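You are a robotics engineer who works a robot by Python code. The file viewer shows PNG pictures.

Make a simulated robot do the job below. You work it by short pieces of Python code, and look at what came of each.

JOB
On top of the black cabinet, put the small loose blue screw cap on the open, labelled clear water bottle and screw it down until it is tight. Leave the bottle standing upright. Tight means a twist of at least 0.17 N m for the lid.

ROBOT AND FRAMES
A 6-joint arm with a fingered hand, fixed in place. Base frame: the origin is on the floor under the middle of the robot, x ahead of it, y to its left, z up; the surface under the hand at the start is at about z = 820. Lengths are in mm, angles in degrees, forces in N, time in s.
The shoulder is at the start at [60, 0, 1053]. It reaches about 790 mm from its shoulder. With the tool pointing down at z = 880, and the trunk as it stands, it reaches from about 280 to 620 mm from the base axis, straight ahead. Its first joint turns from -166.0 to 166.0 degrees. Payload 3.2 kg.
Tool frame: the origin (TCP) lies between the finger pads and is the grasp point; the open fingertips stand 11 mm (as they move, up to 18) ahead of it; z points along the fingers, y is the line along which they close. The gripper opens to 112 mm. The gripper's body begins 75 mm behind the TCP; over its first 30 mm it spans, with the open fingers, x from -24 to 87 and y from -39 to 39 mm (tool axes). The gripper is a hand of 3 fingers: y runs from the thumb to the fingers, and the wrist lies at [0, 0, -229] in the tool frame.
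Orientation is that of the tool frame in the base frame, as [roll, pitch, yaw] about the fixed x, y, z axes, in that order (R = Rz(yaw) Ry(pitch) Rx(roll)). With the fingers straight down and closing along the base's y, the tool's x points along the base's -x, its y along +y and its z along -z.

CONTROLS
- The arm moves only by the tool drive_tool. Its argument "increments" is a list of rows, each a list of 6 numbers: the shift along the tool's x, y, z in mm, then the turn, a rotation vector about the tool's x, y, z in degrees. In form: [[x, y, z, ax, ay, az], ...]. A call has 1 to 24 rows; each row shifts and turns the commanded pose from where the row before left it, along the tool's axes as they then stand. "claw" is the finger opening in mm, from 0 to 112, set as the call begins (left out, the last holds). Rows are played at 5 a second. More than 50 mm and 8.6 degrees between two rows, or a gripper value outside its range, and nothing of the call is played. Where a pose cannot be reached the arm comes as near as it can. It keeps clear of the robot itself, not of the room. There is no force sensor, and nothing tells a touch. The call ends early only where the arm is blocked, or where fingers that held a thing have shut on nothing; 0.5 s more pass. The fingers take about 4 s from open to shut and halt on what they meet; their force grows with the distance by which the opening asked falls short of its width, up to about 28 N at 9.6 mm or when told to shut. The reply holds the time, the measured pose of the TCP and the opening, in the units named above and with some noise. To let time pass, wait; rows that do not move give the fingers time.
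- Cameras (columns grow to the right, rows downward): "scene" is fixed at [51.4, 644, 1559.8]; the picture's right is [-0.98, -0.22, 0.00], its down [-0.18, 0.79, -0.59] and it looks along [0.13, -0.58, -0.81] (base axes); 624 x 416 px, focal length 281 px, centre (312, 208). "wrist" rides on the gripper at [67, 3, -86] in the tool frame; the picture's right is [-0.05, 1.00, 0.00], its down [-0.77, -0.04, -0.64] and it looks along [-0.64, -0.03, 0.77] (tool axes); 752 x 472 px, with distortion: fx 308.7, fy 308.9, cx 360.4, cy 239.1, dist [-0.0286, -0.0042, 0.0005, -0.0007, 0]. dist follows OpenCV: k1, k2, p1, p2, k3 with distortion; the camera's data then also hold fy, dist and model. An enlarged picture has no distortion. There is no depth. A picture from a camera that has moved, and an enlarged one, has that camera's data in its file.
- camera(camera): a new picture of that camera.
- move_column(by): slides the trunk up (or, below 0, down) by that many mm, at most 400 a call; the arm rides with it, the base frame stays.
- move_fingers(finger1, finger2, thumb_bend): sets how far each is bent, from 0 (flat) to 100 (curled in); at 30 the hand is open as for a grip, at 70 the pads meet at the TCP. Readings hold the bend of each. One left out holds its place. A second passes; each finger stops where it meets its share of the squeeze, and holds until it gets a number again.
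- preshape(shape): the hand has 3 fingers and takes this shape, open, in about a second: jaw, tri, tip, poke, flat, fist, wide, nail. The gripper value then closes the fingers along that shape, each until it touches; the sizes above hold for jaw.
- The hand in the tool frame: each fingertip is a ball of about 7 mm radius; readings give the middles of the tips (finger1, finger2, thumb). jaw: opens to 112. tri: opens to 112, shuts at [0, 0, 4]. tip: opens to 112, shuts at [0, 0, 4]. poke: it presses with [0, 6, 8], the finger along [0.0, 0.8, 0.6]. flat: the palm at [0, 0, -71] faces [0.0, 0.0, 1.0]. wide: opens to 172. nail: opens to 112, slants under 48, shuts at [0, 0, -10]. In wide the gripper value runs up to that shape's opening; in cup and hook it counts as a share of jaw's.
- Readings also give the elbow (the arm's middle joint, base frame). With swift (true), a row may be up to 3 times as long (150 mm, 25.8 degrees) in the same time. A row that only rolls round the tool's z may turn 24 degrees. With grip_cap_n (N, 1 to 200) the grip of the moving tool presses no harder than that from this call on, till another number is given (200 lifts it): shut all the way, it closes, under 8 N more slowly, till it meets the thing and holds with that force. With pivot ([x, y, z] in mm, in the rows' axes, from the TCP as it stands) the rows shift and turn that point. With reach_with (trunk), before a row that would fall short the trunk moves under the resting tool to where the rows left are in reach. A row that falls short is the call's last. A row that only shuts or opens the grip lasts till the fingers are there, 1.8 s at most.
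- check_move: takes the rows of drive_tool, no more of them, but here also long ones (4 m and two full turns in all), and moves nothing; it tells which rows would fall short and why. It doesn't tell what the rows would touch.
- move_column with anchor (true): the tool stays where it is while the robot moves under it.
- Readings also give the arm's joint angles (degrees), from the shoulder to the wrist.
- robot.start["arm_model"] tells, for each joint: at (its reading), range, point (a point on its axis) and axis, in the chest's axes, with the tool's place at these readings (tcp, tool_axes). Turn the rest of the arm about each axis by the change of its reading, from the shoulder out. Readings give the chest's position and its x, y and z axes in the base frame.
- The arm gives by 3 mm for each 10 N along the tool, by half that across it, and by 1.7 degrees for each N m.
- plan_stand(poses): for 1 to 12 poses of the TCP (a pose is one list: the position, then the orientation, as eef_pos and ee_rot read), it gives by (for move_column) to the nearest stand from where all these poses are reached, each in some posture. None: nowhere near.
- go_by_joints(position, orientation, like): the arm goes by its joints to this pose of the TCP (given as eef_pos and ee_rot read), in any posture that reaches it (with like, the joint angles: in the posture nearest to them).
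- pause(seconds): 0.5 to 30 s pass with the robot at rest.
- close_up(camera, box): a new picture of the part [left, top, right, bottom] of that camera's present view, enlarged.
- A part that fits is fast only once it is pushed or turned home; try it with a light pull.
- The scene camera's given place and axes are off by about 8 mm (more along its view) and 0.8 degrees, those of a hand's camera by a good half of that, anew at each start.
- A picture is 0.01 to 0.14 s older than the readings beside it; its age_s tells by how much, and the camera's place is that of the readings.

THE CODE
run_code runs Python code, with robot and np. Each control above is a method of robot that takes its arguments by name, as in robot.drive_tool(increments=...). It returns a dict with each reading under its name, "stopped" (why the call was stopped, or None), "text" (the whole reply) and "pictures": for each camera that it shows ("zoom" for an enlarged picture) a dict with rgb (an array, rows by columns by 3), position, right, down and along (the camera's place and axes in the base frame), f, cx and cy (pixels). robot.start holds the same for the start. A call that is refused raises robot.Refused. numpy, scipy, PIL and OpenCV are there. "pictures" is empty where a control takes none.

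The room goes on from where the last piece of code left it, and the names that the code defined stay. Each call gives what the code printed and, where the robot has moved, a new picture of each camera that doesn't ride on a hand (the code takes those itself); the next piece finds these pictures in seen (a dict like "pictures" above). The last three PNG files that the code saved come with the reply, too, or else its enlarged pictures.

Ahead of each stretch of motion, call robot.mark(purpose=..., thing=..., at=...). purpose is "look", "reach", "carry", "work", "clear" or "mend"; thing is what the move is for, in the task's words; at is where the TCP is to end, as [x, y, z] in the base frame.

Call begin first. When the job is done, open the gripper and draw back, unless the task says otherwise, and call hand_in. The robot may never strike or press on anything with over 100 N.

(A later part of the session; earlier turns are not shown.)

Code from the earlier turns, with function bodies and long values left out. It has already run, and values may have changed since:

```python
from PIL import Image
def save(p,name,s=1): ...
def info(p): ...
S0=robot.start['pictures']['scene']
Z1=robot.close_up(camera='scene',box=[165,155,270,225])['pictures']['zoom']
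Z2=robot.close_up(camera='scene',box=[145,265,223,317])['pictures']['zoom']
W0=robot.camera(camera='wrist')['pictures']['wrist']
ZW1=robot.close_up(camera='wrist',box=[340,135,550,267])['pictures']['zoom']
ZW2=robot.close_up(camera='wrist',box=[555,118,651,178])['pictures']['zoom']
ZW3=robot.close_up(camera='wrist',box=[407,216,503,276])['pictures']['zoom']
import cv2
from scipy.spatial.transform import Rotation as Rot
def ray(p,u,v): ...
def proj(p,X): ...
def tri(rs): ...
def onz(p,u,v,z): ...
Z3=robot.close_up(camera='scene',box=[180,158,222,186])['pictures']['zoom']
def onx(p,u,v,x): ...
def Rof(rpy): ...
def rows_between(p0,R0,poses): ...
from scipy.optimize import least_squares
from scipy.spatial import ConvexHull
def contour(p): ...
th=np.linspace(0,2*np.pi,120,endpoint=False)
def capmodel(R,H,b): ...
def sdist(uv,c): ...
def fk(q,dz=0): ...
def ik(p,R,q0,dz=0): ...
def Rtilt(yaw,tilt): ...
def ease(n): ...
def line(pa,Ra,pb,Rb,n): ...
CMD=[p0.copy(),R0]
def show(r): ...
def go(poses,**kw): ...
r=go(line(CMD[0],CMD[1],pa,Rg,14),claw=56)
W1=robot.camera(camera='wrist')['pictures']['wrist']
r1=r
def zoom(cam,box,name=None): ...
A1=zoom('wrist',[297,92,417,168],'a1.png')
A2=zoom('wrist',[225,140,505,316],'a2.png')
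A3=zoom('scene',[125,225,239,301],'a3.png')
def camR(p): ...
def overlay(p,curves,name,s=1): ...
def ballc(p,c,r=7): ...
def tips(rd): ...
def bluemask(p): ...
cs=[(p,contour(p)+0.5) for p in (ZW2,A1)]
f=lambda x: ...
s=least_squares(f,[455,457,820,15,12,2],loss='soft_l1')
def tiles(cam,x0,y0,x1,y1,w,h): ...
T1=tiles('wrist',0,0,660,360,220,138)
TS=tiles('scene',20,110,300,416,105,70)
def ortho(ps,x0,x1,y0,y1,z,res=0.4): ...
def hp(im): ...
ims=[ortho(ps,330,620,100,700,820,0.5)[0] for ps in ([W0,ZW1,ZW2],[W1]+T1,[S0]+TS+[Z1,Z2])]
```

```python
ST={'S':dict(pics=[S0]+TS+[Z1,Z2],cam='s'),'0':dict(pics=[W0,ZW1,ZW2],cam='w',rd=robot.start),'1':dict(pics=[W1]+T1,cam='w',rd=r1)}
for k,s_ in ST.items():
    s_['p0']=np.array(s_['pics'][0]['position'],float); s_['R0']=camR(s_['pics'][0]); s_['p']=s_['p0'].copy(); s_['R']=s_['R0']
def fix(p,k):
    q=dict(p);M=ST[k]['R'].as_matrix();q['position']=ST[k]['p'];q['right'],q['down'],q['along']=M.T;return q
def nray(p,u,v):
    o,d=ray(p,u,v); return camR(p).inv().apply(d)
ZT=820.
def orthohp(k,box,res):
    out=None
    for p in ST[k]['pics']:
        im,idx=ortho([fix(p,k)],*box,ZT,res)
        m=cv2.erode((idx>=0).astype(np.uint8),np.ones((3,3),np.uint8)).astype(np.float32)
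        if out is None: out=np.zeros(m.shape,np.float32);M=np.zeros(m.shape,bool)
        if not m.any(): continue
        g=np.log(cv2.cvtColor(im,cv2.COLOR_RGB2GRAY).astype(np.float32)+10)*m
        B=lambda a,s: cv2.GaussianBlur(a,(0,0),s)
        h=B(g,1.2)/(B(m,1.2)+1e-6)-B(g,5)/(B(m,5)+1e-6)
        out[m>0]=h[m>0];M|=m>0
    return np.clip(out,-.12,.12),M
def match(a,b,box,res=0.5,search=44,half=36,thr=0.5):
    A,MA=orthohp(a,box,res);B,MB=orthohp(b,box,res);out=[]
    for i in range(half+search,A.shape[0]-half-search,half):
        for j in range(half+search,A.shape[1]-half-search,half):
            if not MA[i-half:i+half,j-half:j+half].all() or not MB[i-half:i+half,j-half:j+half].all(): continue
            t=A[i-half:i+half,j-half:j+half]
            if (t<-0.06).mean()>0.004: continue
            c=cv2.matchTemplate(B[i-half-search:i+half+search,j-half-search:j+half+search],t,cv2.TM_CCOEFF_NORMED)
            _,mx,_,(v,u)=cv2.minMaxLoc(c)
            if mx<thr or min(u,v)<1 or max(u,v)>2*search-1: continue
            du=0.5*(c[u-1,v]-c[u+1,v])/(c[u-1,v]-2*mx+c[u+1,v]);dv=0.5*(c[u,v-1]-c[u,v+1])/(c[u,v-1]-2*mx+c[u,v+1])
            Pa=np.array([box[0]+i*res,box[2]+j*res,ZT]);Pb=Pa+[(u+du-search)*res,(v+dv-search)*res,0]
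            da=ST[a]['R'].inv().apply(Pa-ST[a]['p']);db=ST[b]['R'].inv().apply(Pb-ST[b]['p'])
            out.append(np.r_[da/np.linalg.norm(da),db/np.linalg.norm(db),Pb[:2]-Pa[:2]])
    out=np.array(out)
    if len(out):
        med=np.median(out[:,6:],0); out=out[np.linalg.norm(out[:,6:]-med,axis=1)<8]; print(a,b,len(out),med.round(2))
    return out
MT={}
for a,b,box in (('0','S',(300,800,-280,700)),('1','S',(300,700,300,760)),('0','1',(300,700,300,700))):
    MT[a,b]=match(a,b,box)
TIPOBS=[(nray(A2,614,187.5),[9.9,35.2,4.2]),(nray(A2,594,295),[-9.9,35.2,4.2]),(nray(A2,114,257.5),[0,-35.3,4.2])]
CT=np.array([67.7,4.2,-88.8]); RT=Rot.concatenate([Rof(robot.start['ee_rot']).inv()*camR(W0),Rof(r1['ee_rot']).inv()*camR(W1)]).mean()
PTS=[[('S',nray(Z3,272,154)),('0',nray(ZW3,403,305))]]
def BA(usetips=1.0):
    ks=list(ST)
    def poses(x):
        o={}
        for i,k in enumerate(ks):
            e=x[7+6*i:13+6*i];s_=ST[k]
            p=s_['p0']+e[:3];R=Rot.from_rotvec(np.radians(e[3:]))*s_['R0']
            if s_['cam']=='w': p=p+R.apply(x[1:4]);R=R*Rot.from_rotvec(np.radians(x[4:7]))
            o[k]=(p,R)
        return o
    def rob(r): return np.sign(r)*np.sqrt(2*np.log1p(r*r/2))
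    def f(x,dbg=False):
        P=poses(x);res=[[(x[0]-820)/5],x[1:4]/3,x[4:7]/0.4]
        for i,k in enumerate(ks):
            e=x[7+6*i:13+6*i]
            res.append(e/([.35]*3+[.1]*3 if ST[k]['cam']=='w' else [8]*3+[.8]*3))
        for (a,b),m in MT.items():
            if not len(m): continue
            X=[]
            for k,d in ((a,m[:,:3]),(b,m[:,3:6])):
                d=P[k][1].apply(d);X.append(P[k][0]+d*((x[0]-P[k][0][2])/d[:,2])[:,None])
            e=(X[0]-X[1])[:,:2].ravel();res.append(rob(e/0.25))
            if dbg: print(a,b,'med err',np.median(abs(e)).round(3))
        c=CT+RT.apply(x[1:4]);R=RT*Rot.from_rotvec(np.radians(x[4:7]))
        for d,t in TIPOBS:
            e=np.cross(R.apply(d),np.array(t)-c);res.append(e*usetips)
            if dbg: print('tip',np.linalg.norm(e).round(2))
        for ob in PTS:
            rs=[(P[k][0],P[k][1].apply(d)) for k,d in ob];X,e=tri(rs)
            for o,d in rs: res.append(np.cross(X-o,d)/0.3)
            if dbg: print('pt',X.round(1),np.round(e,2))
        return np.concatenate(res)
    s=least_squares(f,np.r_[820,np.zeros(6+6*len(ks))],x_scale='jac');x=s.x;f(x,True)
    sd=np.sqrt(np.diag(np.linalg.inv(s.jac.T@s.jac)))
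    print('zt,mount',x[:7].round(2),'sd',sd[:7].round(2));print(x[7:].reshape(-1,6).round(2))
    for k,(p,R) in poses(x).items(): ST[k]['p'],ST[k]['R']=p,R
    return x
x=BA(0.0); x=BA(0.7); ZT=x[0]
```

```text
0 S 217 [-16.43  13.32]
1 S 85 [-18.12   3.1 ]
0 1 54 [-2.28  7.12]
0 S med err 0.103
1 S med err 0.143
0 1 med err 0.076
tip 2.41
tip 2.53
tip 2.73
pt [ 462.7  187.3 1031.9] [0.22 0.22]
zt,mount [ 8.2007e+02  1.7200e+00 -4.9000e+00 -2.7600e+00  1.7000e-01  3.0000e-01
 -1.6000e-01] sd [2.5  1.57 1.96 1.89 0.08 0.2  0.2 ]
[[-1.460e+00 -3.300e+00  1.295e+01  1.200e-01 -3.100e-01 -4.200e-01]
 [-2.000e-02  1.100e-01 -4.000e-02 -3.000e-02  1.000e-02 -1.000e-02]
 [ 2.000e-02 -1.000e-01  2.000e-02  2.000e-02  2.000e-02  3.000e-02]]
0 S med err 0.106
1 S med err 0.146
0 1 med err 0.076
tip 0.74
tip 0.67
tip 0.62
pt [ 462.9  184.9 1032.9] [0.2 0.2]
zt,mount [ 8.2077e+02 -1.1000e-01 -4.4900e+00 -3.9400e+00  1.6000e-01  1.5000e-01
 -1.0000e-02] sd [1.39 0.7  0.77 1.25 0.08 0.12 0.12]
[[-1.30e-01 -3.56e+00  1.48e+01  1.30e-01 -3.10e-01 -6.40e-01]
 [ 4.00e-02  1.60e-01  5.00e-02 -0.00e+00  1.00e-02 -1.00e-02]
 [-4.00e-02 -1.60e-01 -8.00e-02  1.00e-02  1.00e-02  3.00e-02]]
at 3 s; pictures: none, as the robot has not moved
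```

```python
np.set_printoptions(suppress=True)
def hullc(p):
    c=contour(p); h=cv2.convexHull(c.astype(np.int32)); m=np.zeros(p['rgb'].shape[:2],np.uint8); cv2.fillConvexPoly(m,h,1)
    return cv2.findContours(m,cv2.RETR_EXTERNAL,cv2.CHAIN_APPROX_NONE)[0][0][:,0,:].astype(float)+0.5
def capmodel(R,H,b,tp=0.4):
    R2=R-tp
    pr=[(R,0),(R2,H-b),(R2-b*(1-np.cos(np.pi/6)),H-b/2),(R2-b/2,H-b*(1-np.cos(np.pi/6))),(R2-b,H)]
    return np.vstack([np.c_[r*np.cos(th),r*np.sin(th),0*th+z] for r,z in pr])
cs=[(fix(p,k),hullc(p)) for p,k in ((ZW2,'0'),(A1,'1'),(Z2,'S'))]
f=lambda x: np.concatenate([sdist(proj(p,capmodel(*x[3:])+x[:3]),c) for p,c in cs])
s=least_squares(f,[450,453,820,15,12,2,0.4],loss='soft_l1'); print(s.x.round(2),np.std(s.fun)); CAP=s.x
M=capmodel(*CAP[3:])+CAP[:3]
overlay(cs[1][0],M.reshape(5,-1,3)[[0,1,4]],'o1.png');overlay(cs[0][0],M.reshape(5,-1,3)[[0,1,4]],'o2.png');overlay(cs[2][0],M.reshape(5,-1,3)[[0,1,4]],'o3.png')
print('dist',np.hypot(CAP[0]-60,CAP[1]))
for tilt in (5,6,7,8,9,10):
    R=Rtilt(-130,tilt); p=np.array([CAP[0],CAP[1],829.5])-R.apply([0,0,4])
    q,e=ik(p,R,r1['joint angles'])
    r=robot.check_move(increments=rows_between(CMD[0],CMD[1],[(p-R.apply([0,0,25]),R),(p,R)]))
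    print(tilt,q.round(1),round(e,2),r['text'])
```

```text
[449.92 449.88 821.3   15.91  12.36   2.59   0.32] 0.8121077310595455
dist 595.3441605392271
5 [ -49.1   82.7    0.    13.9  -26.9   91.1 -118. ] 9.32 would fall short: row 1, 2 (row 1: the arm is stretched; short by 25.0 mm and 2.0 degrees; no clear posture reaches the last pose from here; it does with the tool turned by [11.0, -10.0, 0.0] degrees about the base axes; with reach_with the robot looks for a place from which the rows are in reach)
fingertips at the last pose, as now bent (base frame): [[417.0, 465.0, 829.0], [429.0, 481.0, 831.0], [477.0, 428.0, 830.0]]
6 [ -49.1   82.7   -0.    13.9  -26.7   90.5 -117.7] 6.65 would fall short: row 1, 2 (row 1: the arm is stretched; short by 17.0 mm and 1.0 degrees; no clear posture reaches the last pose from here; it does with the tool turned by [11.0, -10.0, 0.0] degrees about the base axes; with reach_with the robot looks for a place from which the rows are in reach)
fingertips at the last pose, as now bent (base frame): [[417.0, 465.0, 829.0], [429.0, 481.0, 831.0], [477.0, 428.0, 830.0]]
7 [ -49.    82.8   -0.    13.9  -26.4   89.9 -117.5] 3.99 would fall short: row 1, 2 (row 1: the arm is stretched; short by 6.0 mm and 0.0 degrees; no clear posture reaches the last pose from here; it does with the tool turned by [11.0, -10.0, 0.0] degrees about the base axes; with reach_with the robot looks for a place from which the rows are in reach)
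fingertips at the last pose, as now bent (base frame): [[417.0, 465.0, 829.0], [429.0, 481.0, 831.0], [477.0, 428.0, 830.0]]
8 [ -49.    82.8   -0.    13.9  -26.2   89.3 -117.3] 1.33 every row is in reach
fingertips at the last pose, as now bent (base frame): [[417.0, 465.0, 829.0], [429.0, 481.0, 832.0], [477.0, 428.0, 830.0]]
9 [ -49.    78.3    0.    23.7  -23.3   81.8 -114.4] 0.0 every row is in reach
fingertips at the last pose, as now bent (base frame): [[417.0, 465.0, 829.0], [429.0, 481.0, 832.0], [477.0, 428.0, 830.0]]
10 [ -49.    75.    -0.    30.8  -21.1   75.8 -112.3] 0.0 every row is in reach
fingertips at the last pose, as now bent (base frame): [[417.0, 465.0, 829.0], [429.0, 481.0, 832.0], [477.0, 428.0, 830.0]]
at 3 s; pictures: scene, o1.png, o2.png, o3.png
```

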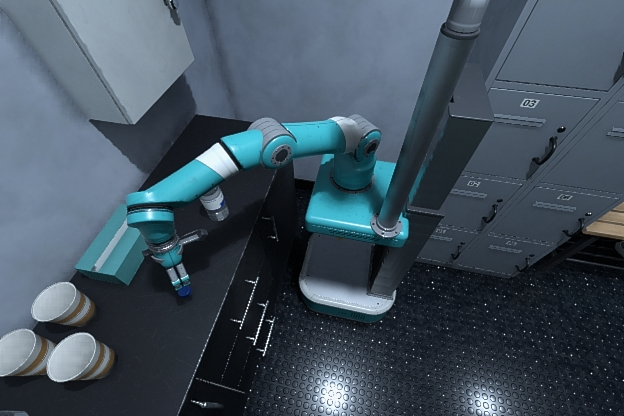

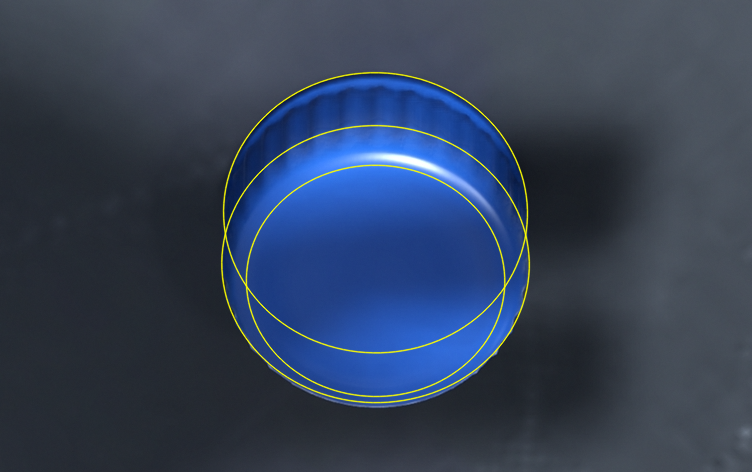

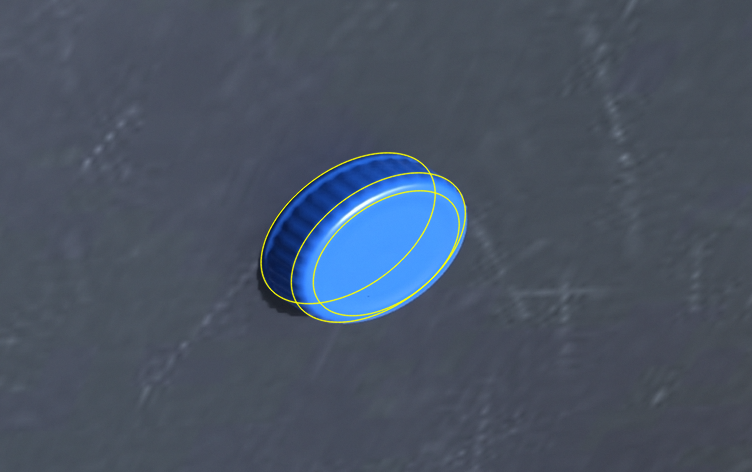

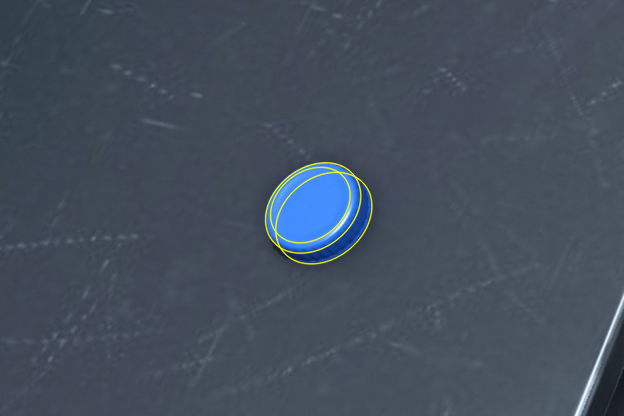

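```python
Rg=Rtilt(-131,9); pg=np.array([450,450,829.5])-Rg.apply([0,1.15,4.2])
robot.mark(purpose='reach',thing='small loose blue screw cap',at=[float(v) for v in pg])
P=line(CMD[0],CMD[1],pg+[0,0,4.5],Rg,8)
print(robot.check_move(increments=rows_between(CMD[0],CMD[1],P))['text'])
r2=go(P)
def station(k,rd,extra=()):
    W=robot.camera(camera='wrist')['pictures']['wrist']
    s_=dict(pics=[W]+list(extra),cam='w',rd=rd);s_['p0']=np.array(W['position'],float);s_['R0']=camR(W)
    s_['p']=s_['p0']+s_['R0'].apply(x[1:4]);s_['R']=s_['R0']*Rot.from_rotvec(np.radians(x[4:7]));ST[k]=s_
    return W
W2=station('2',r2,tiles('wrist',0,0,752,330,260,165))
B1=zoom('wrist',[240,135,490,292],'b1.png')
B2=zoom('scene',[145,265,223,317],'b2.png')
overlay(fix(B1,'2'),list(M.reshape(5,-1,3)[[0,1,4]])+[ballc(fix(B1,'2'),c) for c in tips(r2)],'o1.png')
print(tips(r2).round(1))
```

```text
every row is in reach
fingertips at the last pose, as now bent (base frame): [[418.0, 465.0, 833.0], [431.0, 480.0, 837.0], [477.0, 427.0, 835.0]]
{'stopped': None, 't': 5.5, 'eef_pos': [449.0, 448.3, 838.9], 'ee_rot': [-179.9, 9.2, -131.0], 'width': 55.5, 'bend': [50.0, 50.0, 50.0], 'fingertips': [[9.4, 35.4, 4.3], [-9.6, 35.4, 3.8], [0.1, -35.0, 4.8]], 'joint angles': [-49.0, 76.6, 0.0, 26.1, -23.1, 80.8, -113.0], 'chest position': [-0.2, 0.4, 1054.0]}
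cmd [450.4 448.7 838.1] [-180.    9. -131.]
[[416.7 465.  833.1]
 [428.9 479.1 836.6]
 [475.9 425.8 834.2]]
at 6 s; pictures: scene, b1.png, b2.png, o1.png
```

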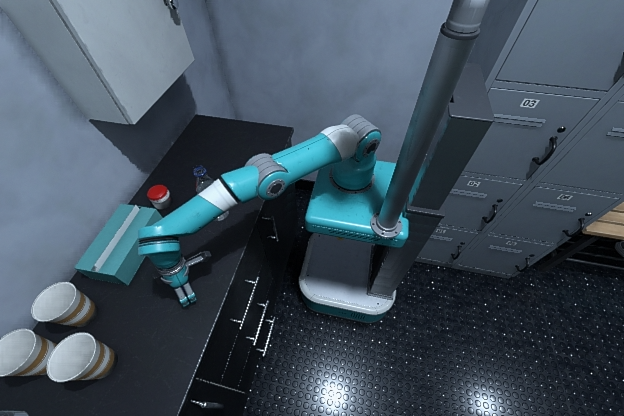

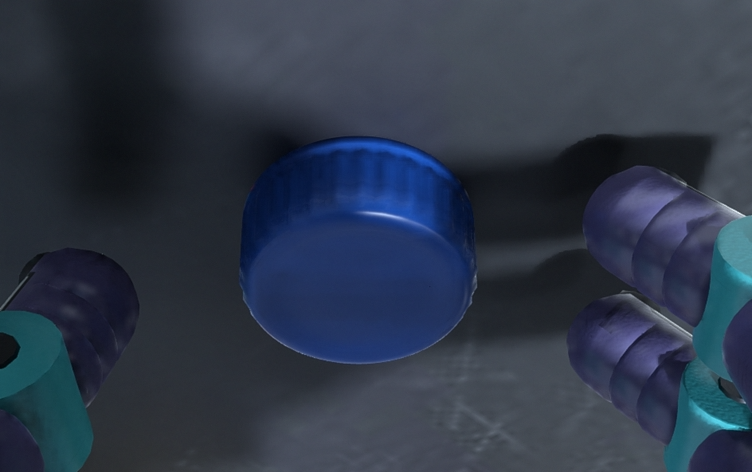

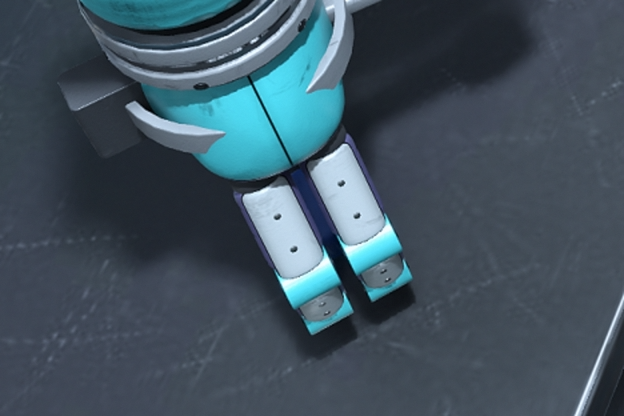

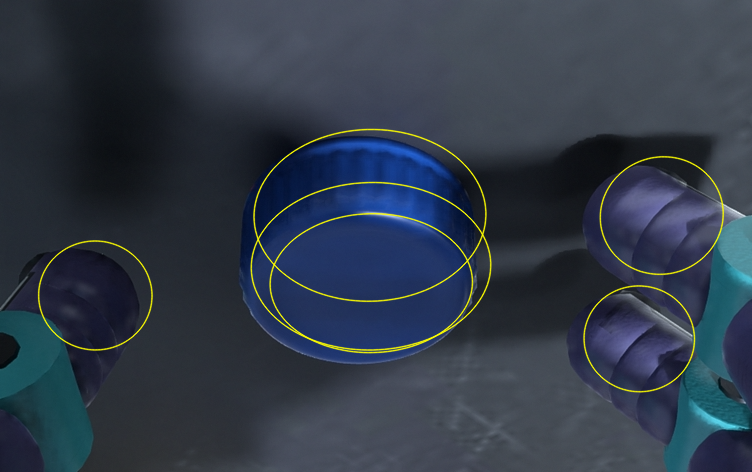

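```python
R=Rof(r2['ee_rot']); print(R.inv().apply(W2['position']-r2['eef_pos']).round(2),(RT.inv()*R.inv()*camR(W2)).as_rotvec(degrees=True).round(2))
for i in range(3): print(robot.camera(camera='wrist')['pictures']['wrist']['position'])
for rd in (robot.start,r1,r2):
    p,R=fk(rd['joint angles']); print((p-rd['eef_pos']).round(1))
for a,b in (('2','S'),('2','1')): MT[a,b]=match(a,b,(350,650,340,680),search=20,half=30)
import inspect
def BA(usetips=1.0,sp=.6,sr=.1):
    ks=list(ST)
    def poses(x):
        o={}
        for i,k in enumerate(ks):
            e=x[7+6*i:13+6*i];s_=ST[k]
            p=s_['p0']+e[:3];R=Rot.from_rotvec(np.radians(e[3:]))*s_['R0']
            if s_['cam']=='w': p=p+R.apply(x[1:4]);R=R*Rot.from_rotvec(np.radians(x[4:7]))
            o[k]=(p,R)
        return o
    def rob(r): return np.sign(r)*np.sqrt(2*np.log1p(r*r/2))
    def f(x,dbg=False):
        P=poses(x);res=[[(x[0]-820)/3],x[1:4]/4,x[4:7]/0.4]
        for i,k in enumerate(ks):
            e=x[7+6*i:13+6*i]
            res.append(e/([sp]*3+[sr]*3 if ST[k]['cam']=='w' else [8]*3+[.8]*3))
        for (a,b),m in MT.items():
            if not len(m): continue
            X=[]
            for k,d in ((a,m[:,:3]),(b,m[:,3:6])):
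                d=P[k][1].apply(d);X.append(P[k][0]+d*((x[0]-P[k][0][2])/d[:,2])[:,None])
            e=(X[0]-X[1])[:,:2].ravel();res.append(rob(e/0.25))
            if dbg: print(a,b,'med err',np.median(abs(e)).round(3))
        c=CT+RT.apply(x[1:4]);R=RT*Rot.from_rotvec(np.radians(x[4:7]))
        for d,t in TIPOBS:
            e=np.cross(R.apply(d),np.array(t)-c);res.append(e*usetips)
            if dbg: print('tip',np.linalg.norm(e).round(2))
        for ob in PTS:
            rs=[(P[k][0],P[k][1].apply(d)) for k,d in ob];X,e=tri(rs)
            for o,d in rs: res.append(np.cross(X-o,d)/0.3)
            if dbg: print('pt',X.round(1),np.round(e,2))
        return np.concatenate(res)
    s=least_squares(f,np.r_[820,np.zeros(6+6*len(ks))],x_scale='jac');x=s.x;f(x,True)
    sd=np.sqrt(np.diag(np.linalg.inv(s.jac.T@s.jac)))
    print('zt,mount',x[:7].round(2),'sd',sd[:7].round(2));print(x[7:].reshape(-1,6).round(2))
    for k,(p,R) in poses(x).items(): ST[k]['p'],ST[k]['R']=p,R
    return x
def updCT():
    global CT,RT
    ws=[s_ for s_ in ST.values() if s_['cam']=='w']
    CT=np.mean([Rof(s_['rd']['ee_rot']).inv().apply(s_['p0']-s_['rd']['eef_pos']) for s_ in ws],0)
    RT=Rot.concatenate([Rof(s_['rd']['ee_rot']).inv()*s_['R0'] for s_ in ws]).mean(); print('CT',CT.round(2))
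updCT(); x=BA(0.7); ZT=x[0]
def toolpose(k):
    c=CT+RT.apply(x[1:4]);Rc=RT*Rot.from_rotvec(np.radians(x[4:7]))
    R=ST[k]['R']*Rc.inv(); return ST[k]['p']-R.apply(c),R
def bluemask(p):
    a=p['rgb'].astype(int)
    m=((a[...,2]-a[...,0]>28)&(a[...,2]>1.5*a[...,1])&(a[...,2]>1.85*a[...,0])&(a[...,1]>a[...,0]+2)).astype(np.uint8)
    return cv2.morphologyEx(m,cv2.MORPH_CLOSE,np.ones((5,5),np.uint8))
cs=[(fix(p,k),hullc(p)) for p,k in ((ZW2,'0'),(A1,'1'),(Z2,'S'),(B1,'2'))]
f=lambda x: np.concatenate([sdist(proj(p,capmodel(*x[3:])+x[:3]),c) for p,c in cs])
s=least_squares(f,[450,453,820,15,12,2,0.4],loss='soft_l1'); print(s.x.round(2),np.std(s.fun)); CAP=s.x
M=capmodel(*CAP[3:])+CAP[:3]
tp,tR=toolpose('2');print('tool',tp.round(1),tR.as_euler('xyz',degrees=True).round(1))
print('cap grip point in tool',tR.inv().apply(np.r_[CAP[:2],ZT+8.9]-tp).round(2))
overlay(fix(B1,'2'),list(M.reshape(5,-1,3)[[0,1,4]])+[ballc(fix(B1,'2'),tp+tR.apply(c)) for _,c in TIPOBS],'o1.png')
```

```text
[ 65.49   1.88 -88.21] [ 0.13  0.04 -0.02]
[395.8 390.2 915.5]
[395.8 390.2 915.5]
[395.8 390.2 915.5]
[-0.2  0.5  0.3]
[-0.7 -0.6  0.9]
[ 0.6 -0.4 -0.3]
2 S 108 [-3.   -0.93]
2 1 110 [-2.92 -0.89]
CT [ 66.97   3.45 -88.61]
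0 S med err 0.102
1 S med err 0.14
0 1 med err 0.073
2 S med err 0.069
2 1 med err 0.068
tip 0.44
tip 0.3
tip 0.74
pt [ 462.9  185.3 1032.5] [0.23 0.23]
zt,mount [820.74   0.69  -4.72  -3.39   0.23   0.07   0.02] sd [1.39 0.72 0.77 1.41 0.06 0.12 0.12]
[[ 1.25 -3.25 13.21  0.11 -0.31 -0.72]
 [ 0.1   0.32 -0.12  0.02 -0.05 -0.02]
 [ 0.72 -0.68  0.09  0.06 -0.01  0.03]
 [-0.83  0.39 -0.07 -0.12  0.04 -0.01]]
[450.31 449.93 821.    15.9   12.31   2.47   0.35] 0.8850427695660967
tool [450.2 448.6 838.4] [-179.9    9.  -131. ]
cap grip point in tool [0.29 0.81 8.81]
at 6 s; pictures: o1.png
```

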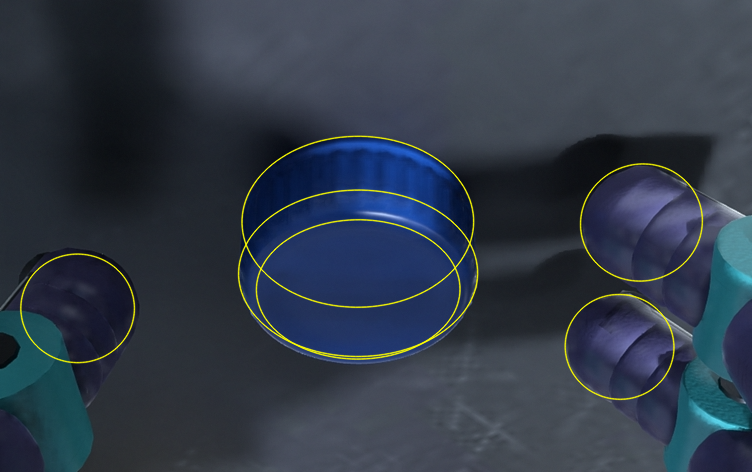

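```python
r=go([(CMD[0]+[0,0,-5.0],Rg)])
r3=go([(CMD[0],Rg)],claw=0)
W3=station('3',r3)
C1=zoom('wrist',[270,160,450,273],'c1.png')
C2=zoom('scene',[145,265,223,317],'c2.png')
```

```text
{'stopped': None, 't': 6.2, 'eef_pos': [448.7, 448.6, 833.6], 'ee_rot': [-179.9, 9.1, -131.0], 'width': 55.5, 'bend': [50.0, 50.0, 50.0], 'fingertips': [[9.4, 35.4, 4.3], [-9.6, 35.4, 3.8], [0.1, -35.0, 4.8]], 'joint angles': [-49.0, 77.6, 0.0, 24.9, -23.2, 81.0, -113.1], 'chest position': [-0.0, 0.6, 1053.9]}
cmd [450.4 448.7 833.1] [ 180.    9. -131.]
{'stopped': None, 't': 8.3, 'eef_pos': [448.8, 448.8, 833.8], 'ee_rot': [-179.9, 9.2, -131.0], 'width': 25.1, 'bend': [62.0, 61.0, 62.0], 'fingertips': [[10.6, 18.7, 3.7], [-10.5, 19.7, 4.2], [-0.2, -16.9, 1.0]], 'joint angles': [-49.0, 77.6, 0.0, 24.9, -23.2, 81.0, -113.1], 'chest position': [-0.0, 0.6, 1053.9]}
cmd [450.4 448.7 833.1] [ 180.    9. -131.]
at 8 s; pictures: scene, c1.png, c2.png
```

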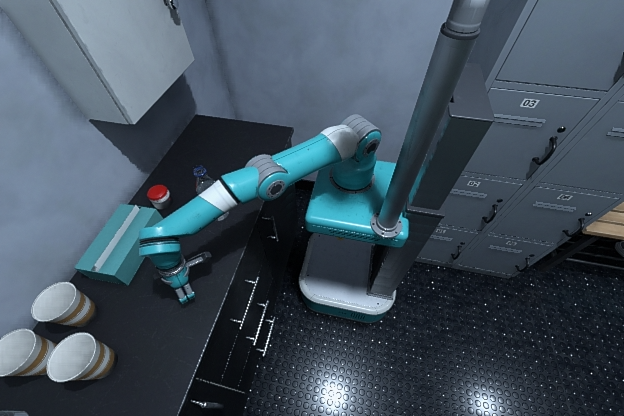

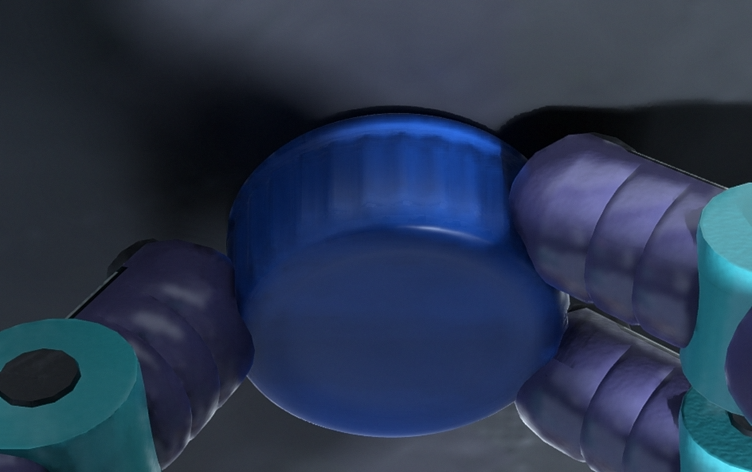

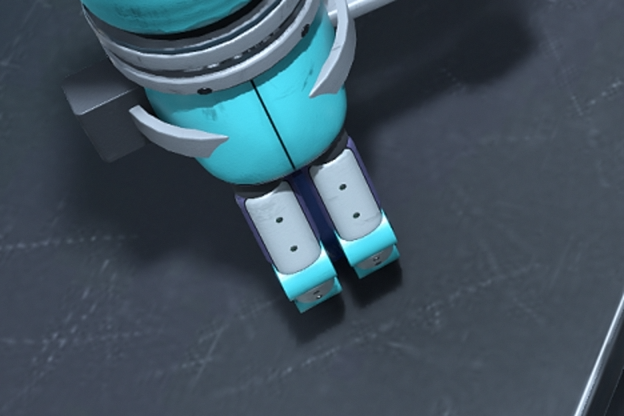

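```python
from scipy.ndimage import map_coordinates, gaussian_filter
def capsil(p,pts,n=140):
    uv=proj(p,pts);h=ConvexHull(uv);v=uv[np.r_[h.vertices,h.vertices[0]]]
    s=np.r_[0,np.cumsum(np.linalg.norm(np.diff(v,axis=0),axis=1))];t=np.linspace(0,s[-1],n,endpoint=False)
    c=np.c_[np.interp(t,s,v[:,0]),np.interp(t,s,v[:,1])];tg=np.roll(c,-1,0)-np.roll(c,1,0);tg/=np.linalg.norm(tg,axis=1)[:,None]
    return c,np.c_[tg[:,1],-tg[:,0]]
def edges(p,pts,w=8,keep=None):
    c,nr=capsil(p,pts);a=p['rgb'].astype(float)
    b=gaussian_filter(a[...,2]-a[...,0],0.8)
    ts=np.arange(-w,w+.01,.25);Q=c[:,None]+nr[:,None]*ts[None,:,None]-0.5
    v=map_coordinates(b,[Q[...,1],Q[...,0]],order=3);g=-np.gradient(v,axis=1)*4
    e=c+nr*ts[g.argmax(1)][:,None];ok=(g.max(1)>3)&(abs(ts[g.argmax(1)])<w-.5)
    if keep is not None: ok&=keep(e)
    return e[ok]
def dots(name,e,s=1):
    im=np.array(Image.open(name))
    for u,v in e*s: cv2.circle(im,(int(u),int(v)),2,(255,0,0),-1)
    Image.fromarray(im).save(name)
for it in range(2):
    cs=[(fix(p,k),edges(fix(p,k),capmodel(*CAP[3:])+CAP[:3])) for p,k in ((ZW2,'0'),(A1,'1'),(Z2,'S'),(B1,'2'))]
    f=lambda x: np.concatenate([sdist(proj(p,capmodel(*x[3:])+x[:3]),c) for p,c in cs])
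    s=least_squares(f,CAP,loss='soft_l1',f_scale=.5); CAP=s.x
print(CAP.round(2),np.std(s.fun))
def intool(p):
    q=dict(p);q['position']=CT+RT.apply(x[1:4]);q['right'],q['down'],q['along']=(RT*Rot.from_rotvec(np.radians(x[4:7]))).as_matrix().T;return q
def capR(y): return Rot.from_rotvec(np.radians([y[3],y[4],0]))*Rot.from_euler('x',180,degrees=True)
def cappts(y): return capR(y).apply(capmodel(*CAP[3:]))+y[:3]
def fitcap(p,y,keep=None,name='o1.png',ws=(30,12,6)):
    q=intool(p)
    for w in ws:
        e=edges(q,cappts(y),w,keep)
        s=least_squares(lambda y:sdist(proj(q,cappts(y)),e),y,loss='soft_l1',f_scale=.5,diff_step=None);y=s.x
    print('cap in tool',y.round(2),'res',np.median(abs(s.fun)).round(2),len(e))
    overlay(q,cappts(y).reshape(5,-1,3)[[0,1,4]],name,2);dots(name,e,2)
    return y
yb=fitcap(B1,np.array([1.5,1,17,0,9.]),name='o2.png')
keepC=lambda e: ~((e[:,0]<262)&(e[:,1]>255)&(e[:,1]<380))&~((e[:,0]>510)&(e[:,1]>150)&(e[:,1]<290))&~((e[:,0]>510)&(e[:,1]>318))
yc=fitcap(C1,np.array([1.5,2,12,0,9.]),keepC)
```

```text
[450.23 449.86 821.62  15.86  12.76   3.61   0.42] 0.932499346210947
cap in tool [ 1.79  0.88 16.61 -0.49  8.46] res 0.45 140
cap in tool [ 1.96  2.9  11.17  0.43  8.68] res 0.33 88
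at 8 s; pictures: o2.png, o1.png
```

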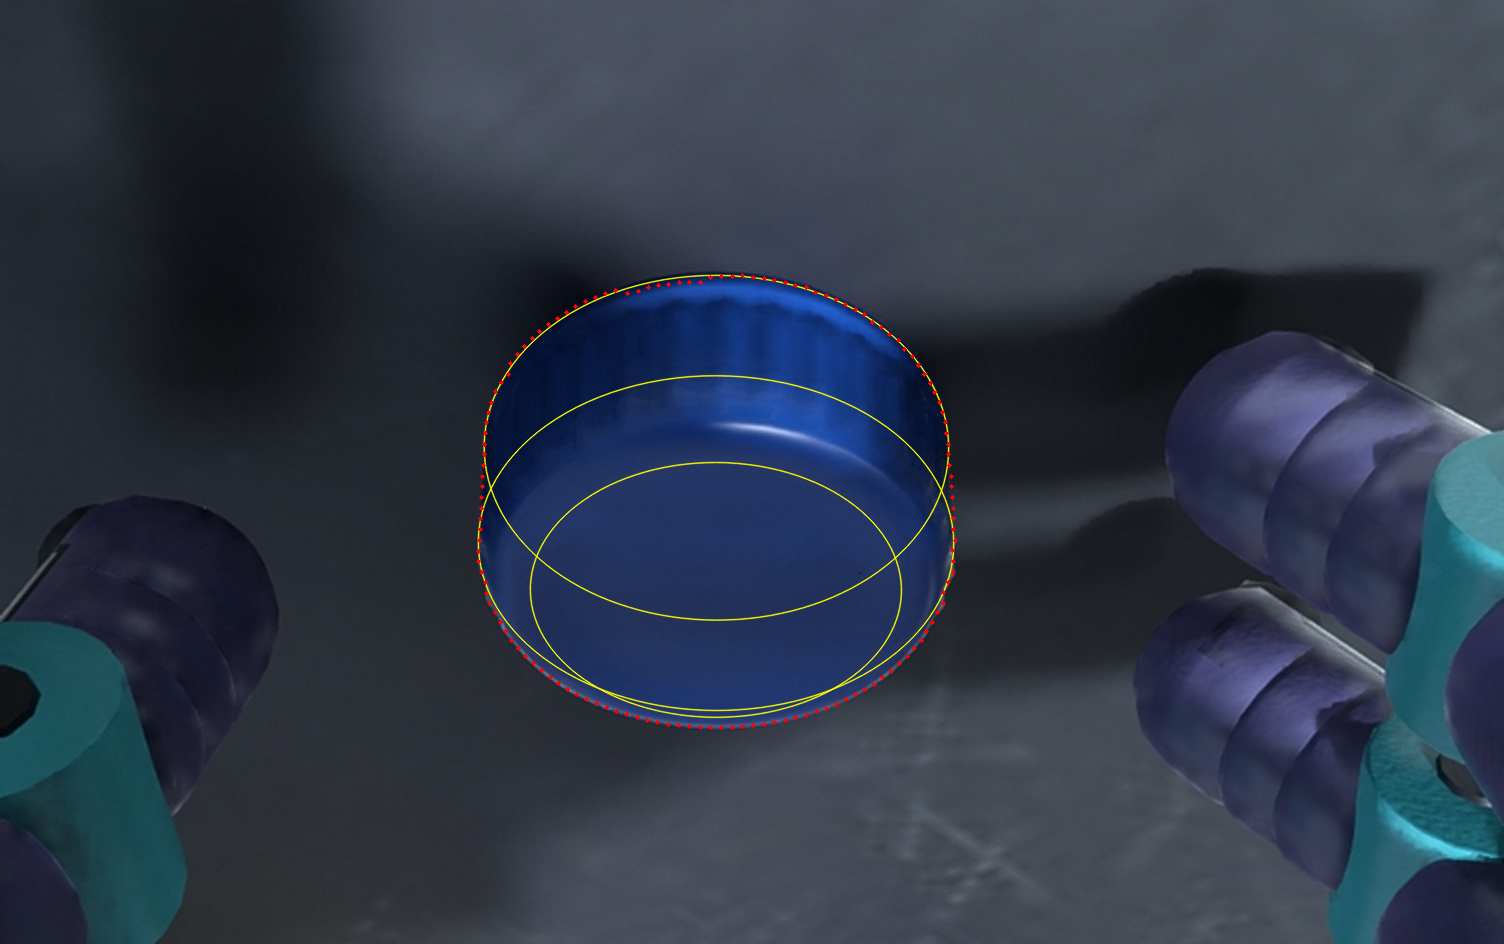

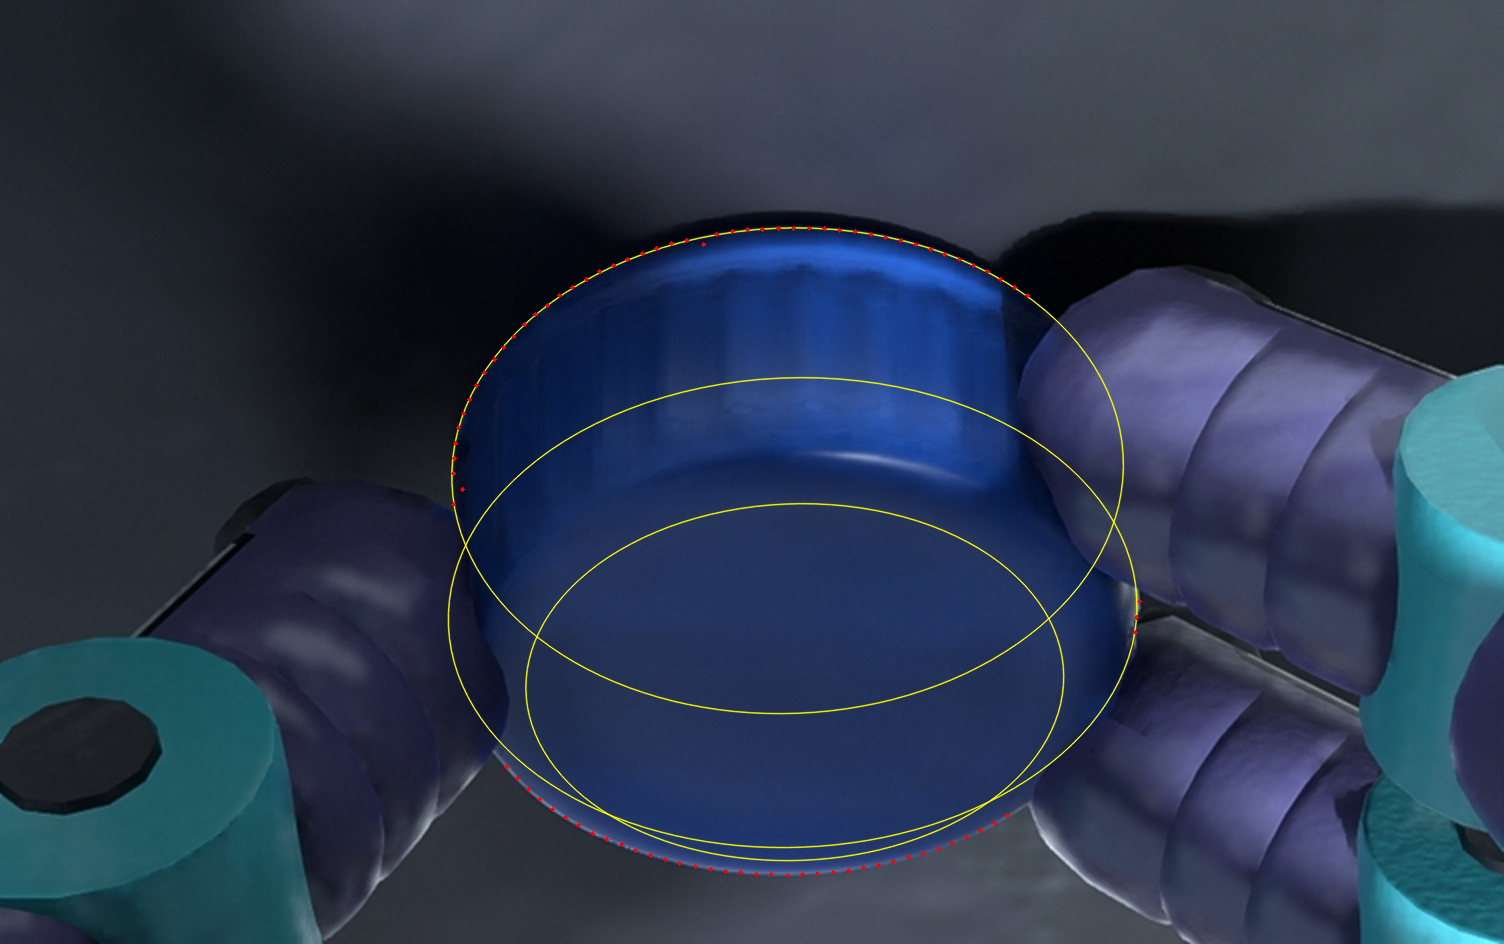

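```python
MOUTH=np.array([462.9,185.3,1032.5])
def Rz(a): return Rot.from_euler('z',a,degrees=True)
def capto(c,R,y=None):
    y=yc if y is None else y
    return (np.array(c,float)-R.apply(y[:3]),R)
q=np.array([-25,30,0,70,-25,80,-160.])
for a in range(40,-341,-20):
    p,R=capto(MOUTH-[0,0,6],Rz(a)*Rg);q,e=ik(p,R,q);print(a,q.round(0),round(e,2))
c0=CMD[0]+Rg.apply(yc[:3])
def bez(P,s):
    P=np.array(P,float);return (1-s)**3*P[0]+3*s*(1-s)**2*P[1]+3*s*s*(1-s)*P[2]+s**3*P[3]
A0=26
n=18;ss=np.arange(1,n+1)/n;ss=0.25*ss+0.75*(3*ss**2-2*ss**3)
PB=[c0,c0+[-14,-18,170],[460,260,1125],MOUTH+[0,0,32]]
P=[capto(bez(PB,s),Rz(A0*(3*s*s-2*s**3))*Rg) for s in ss]
print(np.array([bez(PB,s) for s in ss]).round(0))
print(robot.check_move(increments=rows_between(CMD[0],CMD[1],P))['text'])
```

```text
40 [ -20.   28.   -0.   76.  -16.   86. -186.] 0.0
20 [ -21.   26.    0.   80.  -16.   80. -163.] 0.0
0 [ -22.   24.    0.   83.  -17.   77. -140.] 0.0
-20 [ -24.   24.   -0.   84.  -20.   75. -116.] 0.0
-40 [-26.  24.  -0.  84. -24.  75. -93.] 0.0
-60 [-27.  25.  -0.  83. -28.  78. -72.] 0.0
-80 [-28.  26.   0.  80. -32.  82. -52.] 0.0
-100 [-29.  29.  -0.  76. -35.  88. -33.] 0.0
-120 [-29.  31.  -0.  71. -38.  95. -16.] 0.0
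-140 [-29.  34.   0.  66. -39. 101.  -0.] 0.0
-160 [-28.  37.  -0.  62. -40. 107.  16.] 0.0
-180 [-27.  39.  -0.  58. -40. 111.  32.] 0.0
-200 [-25.  40.   0.  56. -38. 113.  49.] 0.0
-220 [-24.  40.  -0.  57. -35. 113.  68.] 0.0
-240 [-22.  39.  -0.  59. -31. 110.  88.] 0.0
-260 [-21.  37.  -0.  62. -26. 105. 109.] 0.0
-280 [-20.  34.   0.  67. -22.  99. 130.] 0.0
-300 [-20.  31.   0.  72. -18.  92. 152.] 0.0
-320 [-20.  28.  -0.  76. -16.  86. 174.] 0.0
-340 [-21.  26.   0.  80. -16.  80. 197.] 0.0
[[ 447.  449.  832.]
 [ 446.  446.  849.]
 [ 445.  441.  870.]
 [ 444.  433.  895.]
 [ 444.  421.  923.]
 [ 444.  405.  952.]
 [ 445.  386.  980.]
 [ 447.  364. 1006.]
 [ 449.  339. 1030.]
 [ 452.  314. 1049.]
 [ 454.  289. 1064.]
 [ 457.  265. 1073.]
 [ 459.  243. 1078.]
 [ 460.  225. 1079.]
 [ 461.  210. 1077.]
 [ 462.  198. 1073.]
 [ 463.  190. 1068.]
 [ 463.  185. 1064.]]
every row is in reach
fingertips at the last pose, as now bent (base frame): [[445.0, 181.0, 1071.0], [449.0, 201.0, 1074.0], [482.0, 181.0, 1075.0]]
at 8 s; pictures: scene
```

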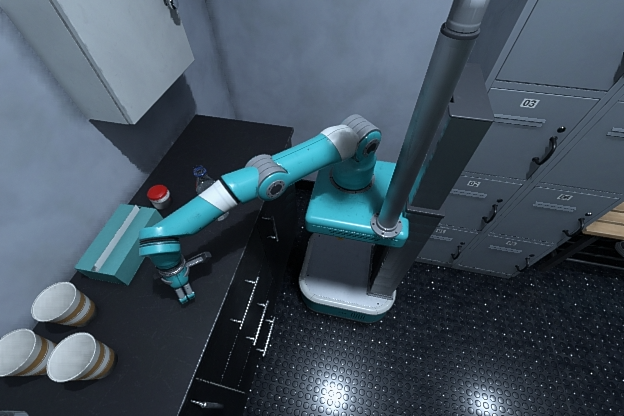

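```python
A0=22
P=[capto(bez(PB,s),Rz(A0*(3*s*s-2*s**3))*Rg) for s in ss]
robot.mark(purpose='carry',thing='small loose blue screw cap',at=[float(v) for v in P[-1][0]-[0,0,36]])
r4=go(P)
W4=station('4',r4,tiles('wrist',0,0,752,330,260,165)); save(W4,'w4.png')
D1=zoom('wrist',[270,160,450,273])
D2=zoom('wrist',[245,115,485,266],'d2.png')
D3=zoom('scene',[140,120,260,200],'d3.png')
yd=fitcap(D1,yc,keepC,name='/tmp/o1.png')
save(W4,'w4.png')
```

```text
{'stopped': None, 't': 12.4, 'eef_pos': [463.8, 182.9, 1077.4], 'ee_rot': [-179.8, 8.8, -108.7], 'width': 25.1, 'bend': [62.0, 61.0, 62.0], 'fingertips': [[10.6, 18.7, 3.7], [-10.5, 19.7, 4.2], [-0.2, -16.9, 1.0]], 'joint angles': [-21.0, 25.2, 0.0, 72.9, -20.0, 90.8, -168.5], 'chest position': [-0.0, 0.5, 1053.9]}
cmd [ 465.7  184.5 1075.8] [ 180.    9. -109.]
cap in tool [ 1.98  2.82 11.14  0.54  8.48] res 0.15 86
at 12 s; pictures: scene, d3.png, o1.png, w4.png
```

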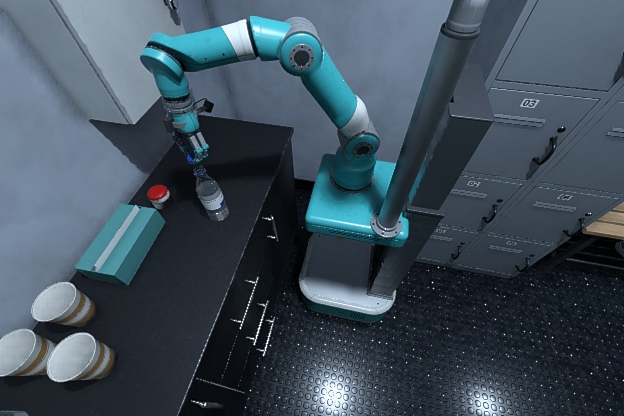

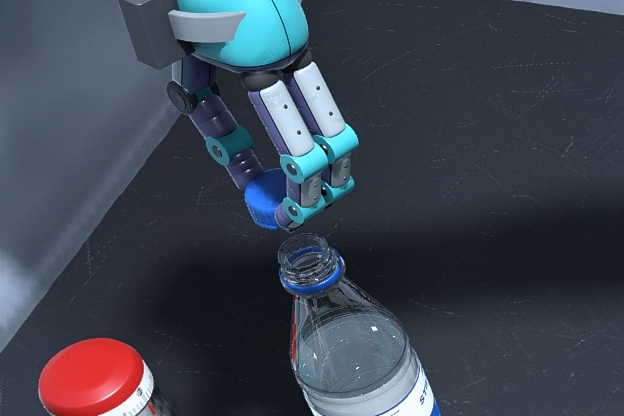

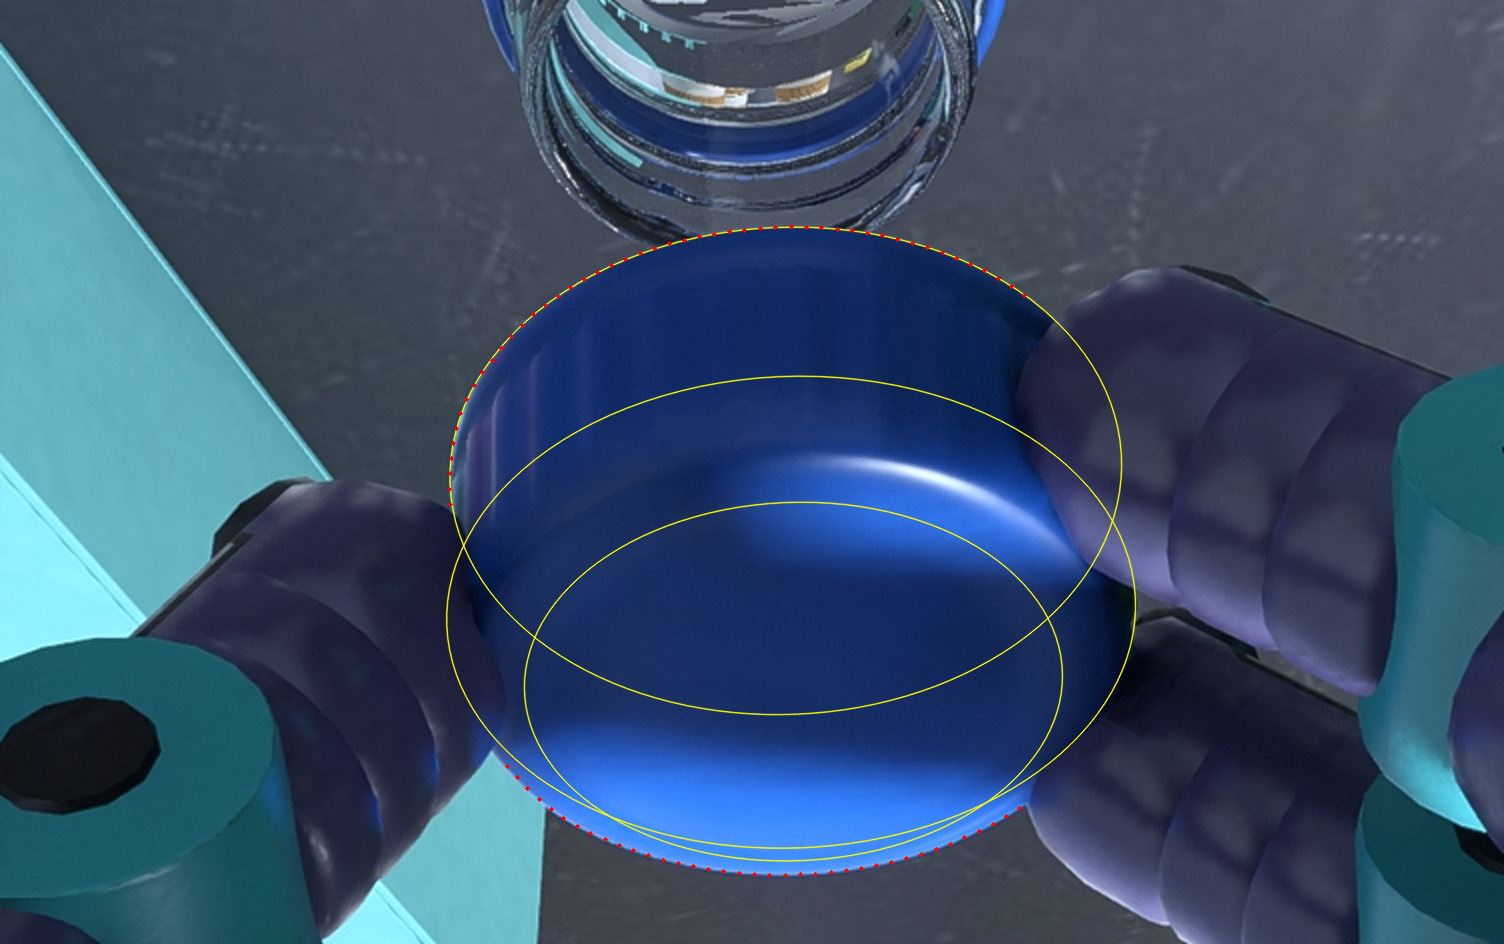

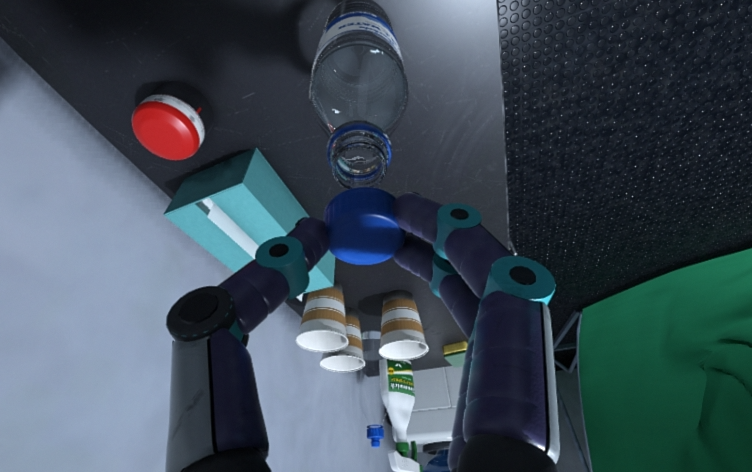

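```python
TS2=tiles('scene',100,160,290,380,105,70); ST['S']['pics']=[S0]+TS+TS2
MT['4','S']=match('4','S',(330,720,150,700),search=24,half=30)
MT['4','0']=match('4','0',(330,720,150,700),search=24,half=30)
MT['4','1']=match('4','1',(330,720,300,700),search=24,half=30)
updCT(); x=BA(0.7,sp=.8,sr=.15); ZT=x[0]
tp,tR=toolpose('4');print('tool',tp.round(1),tR.as_euler('xyz',degrees=True).round(2))
E1=zoom('wrist',[290,112,430,200]); E2=zoom('scene',[166,142,232,186])
def circ(c,r): return np.c_[r*np.cos(th),r*np.sin(th),0*th]+c
save(E1,'e1.png',2); save(E2,'e2.png',2); save(ZW3,'e3.png',2)
```

```text
4 S 154 [-0.8   0.87]
4 0 102 [-0.85  0.93]
4 1 44 [-0.5   1.66]
CT [ 66.36   3.43 -88.24]
0 S med err 0.102
1 S med err 0.143
0 1 med err 0.069
2 S med err 0.071
2 1 med err 0.067
4 S med err 0.052
4 0 med err 0.084
4 1 med err 0.043
tip 0.55
tip 0.11
tip 1.01
pt [ 462.9  185.6 1032. ] [0.24 0.24]
zt,mount [820.49   0.82  -4.91  -2.95   0.22   0.1    0.03] sd [1.31 0.65 0.76 1.23 0.07 0.12 0.12]
[[ 1.4  -3.63 12.18  0.12 -0.32 -0.7 ]
 [ 0.26  0.51 -0.38 -0.   -0.03 -0.01]
 [ 0.74 -0.84  0.13  0.03 -0.01  0.04]
 [-0.86  0.23  0.03 -0.15  0.04 -0.01]
 [ 0.   -0.   -0.    0.   -0.    0.  ]
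 [-0.16  0.14  0.06  0.08  0.07  0.01]]
tool [ 463.5  184.1 1077.5] [-179.84    8.98 -108.73]
at 12 s; pictures: e1.png, e2.png, e3.png
```

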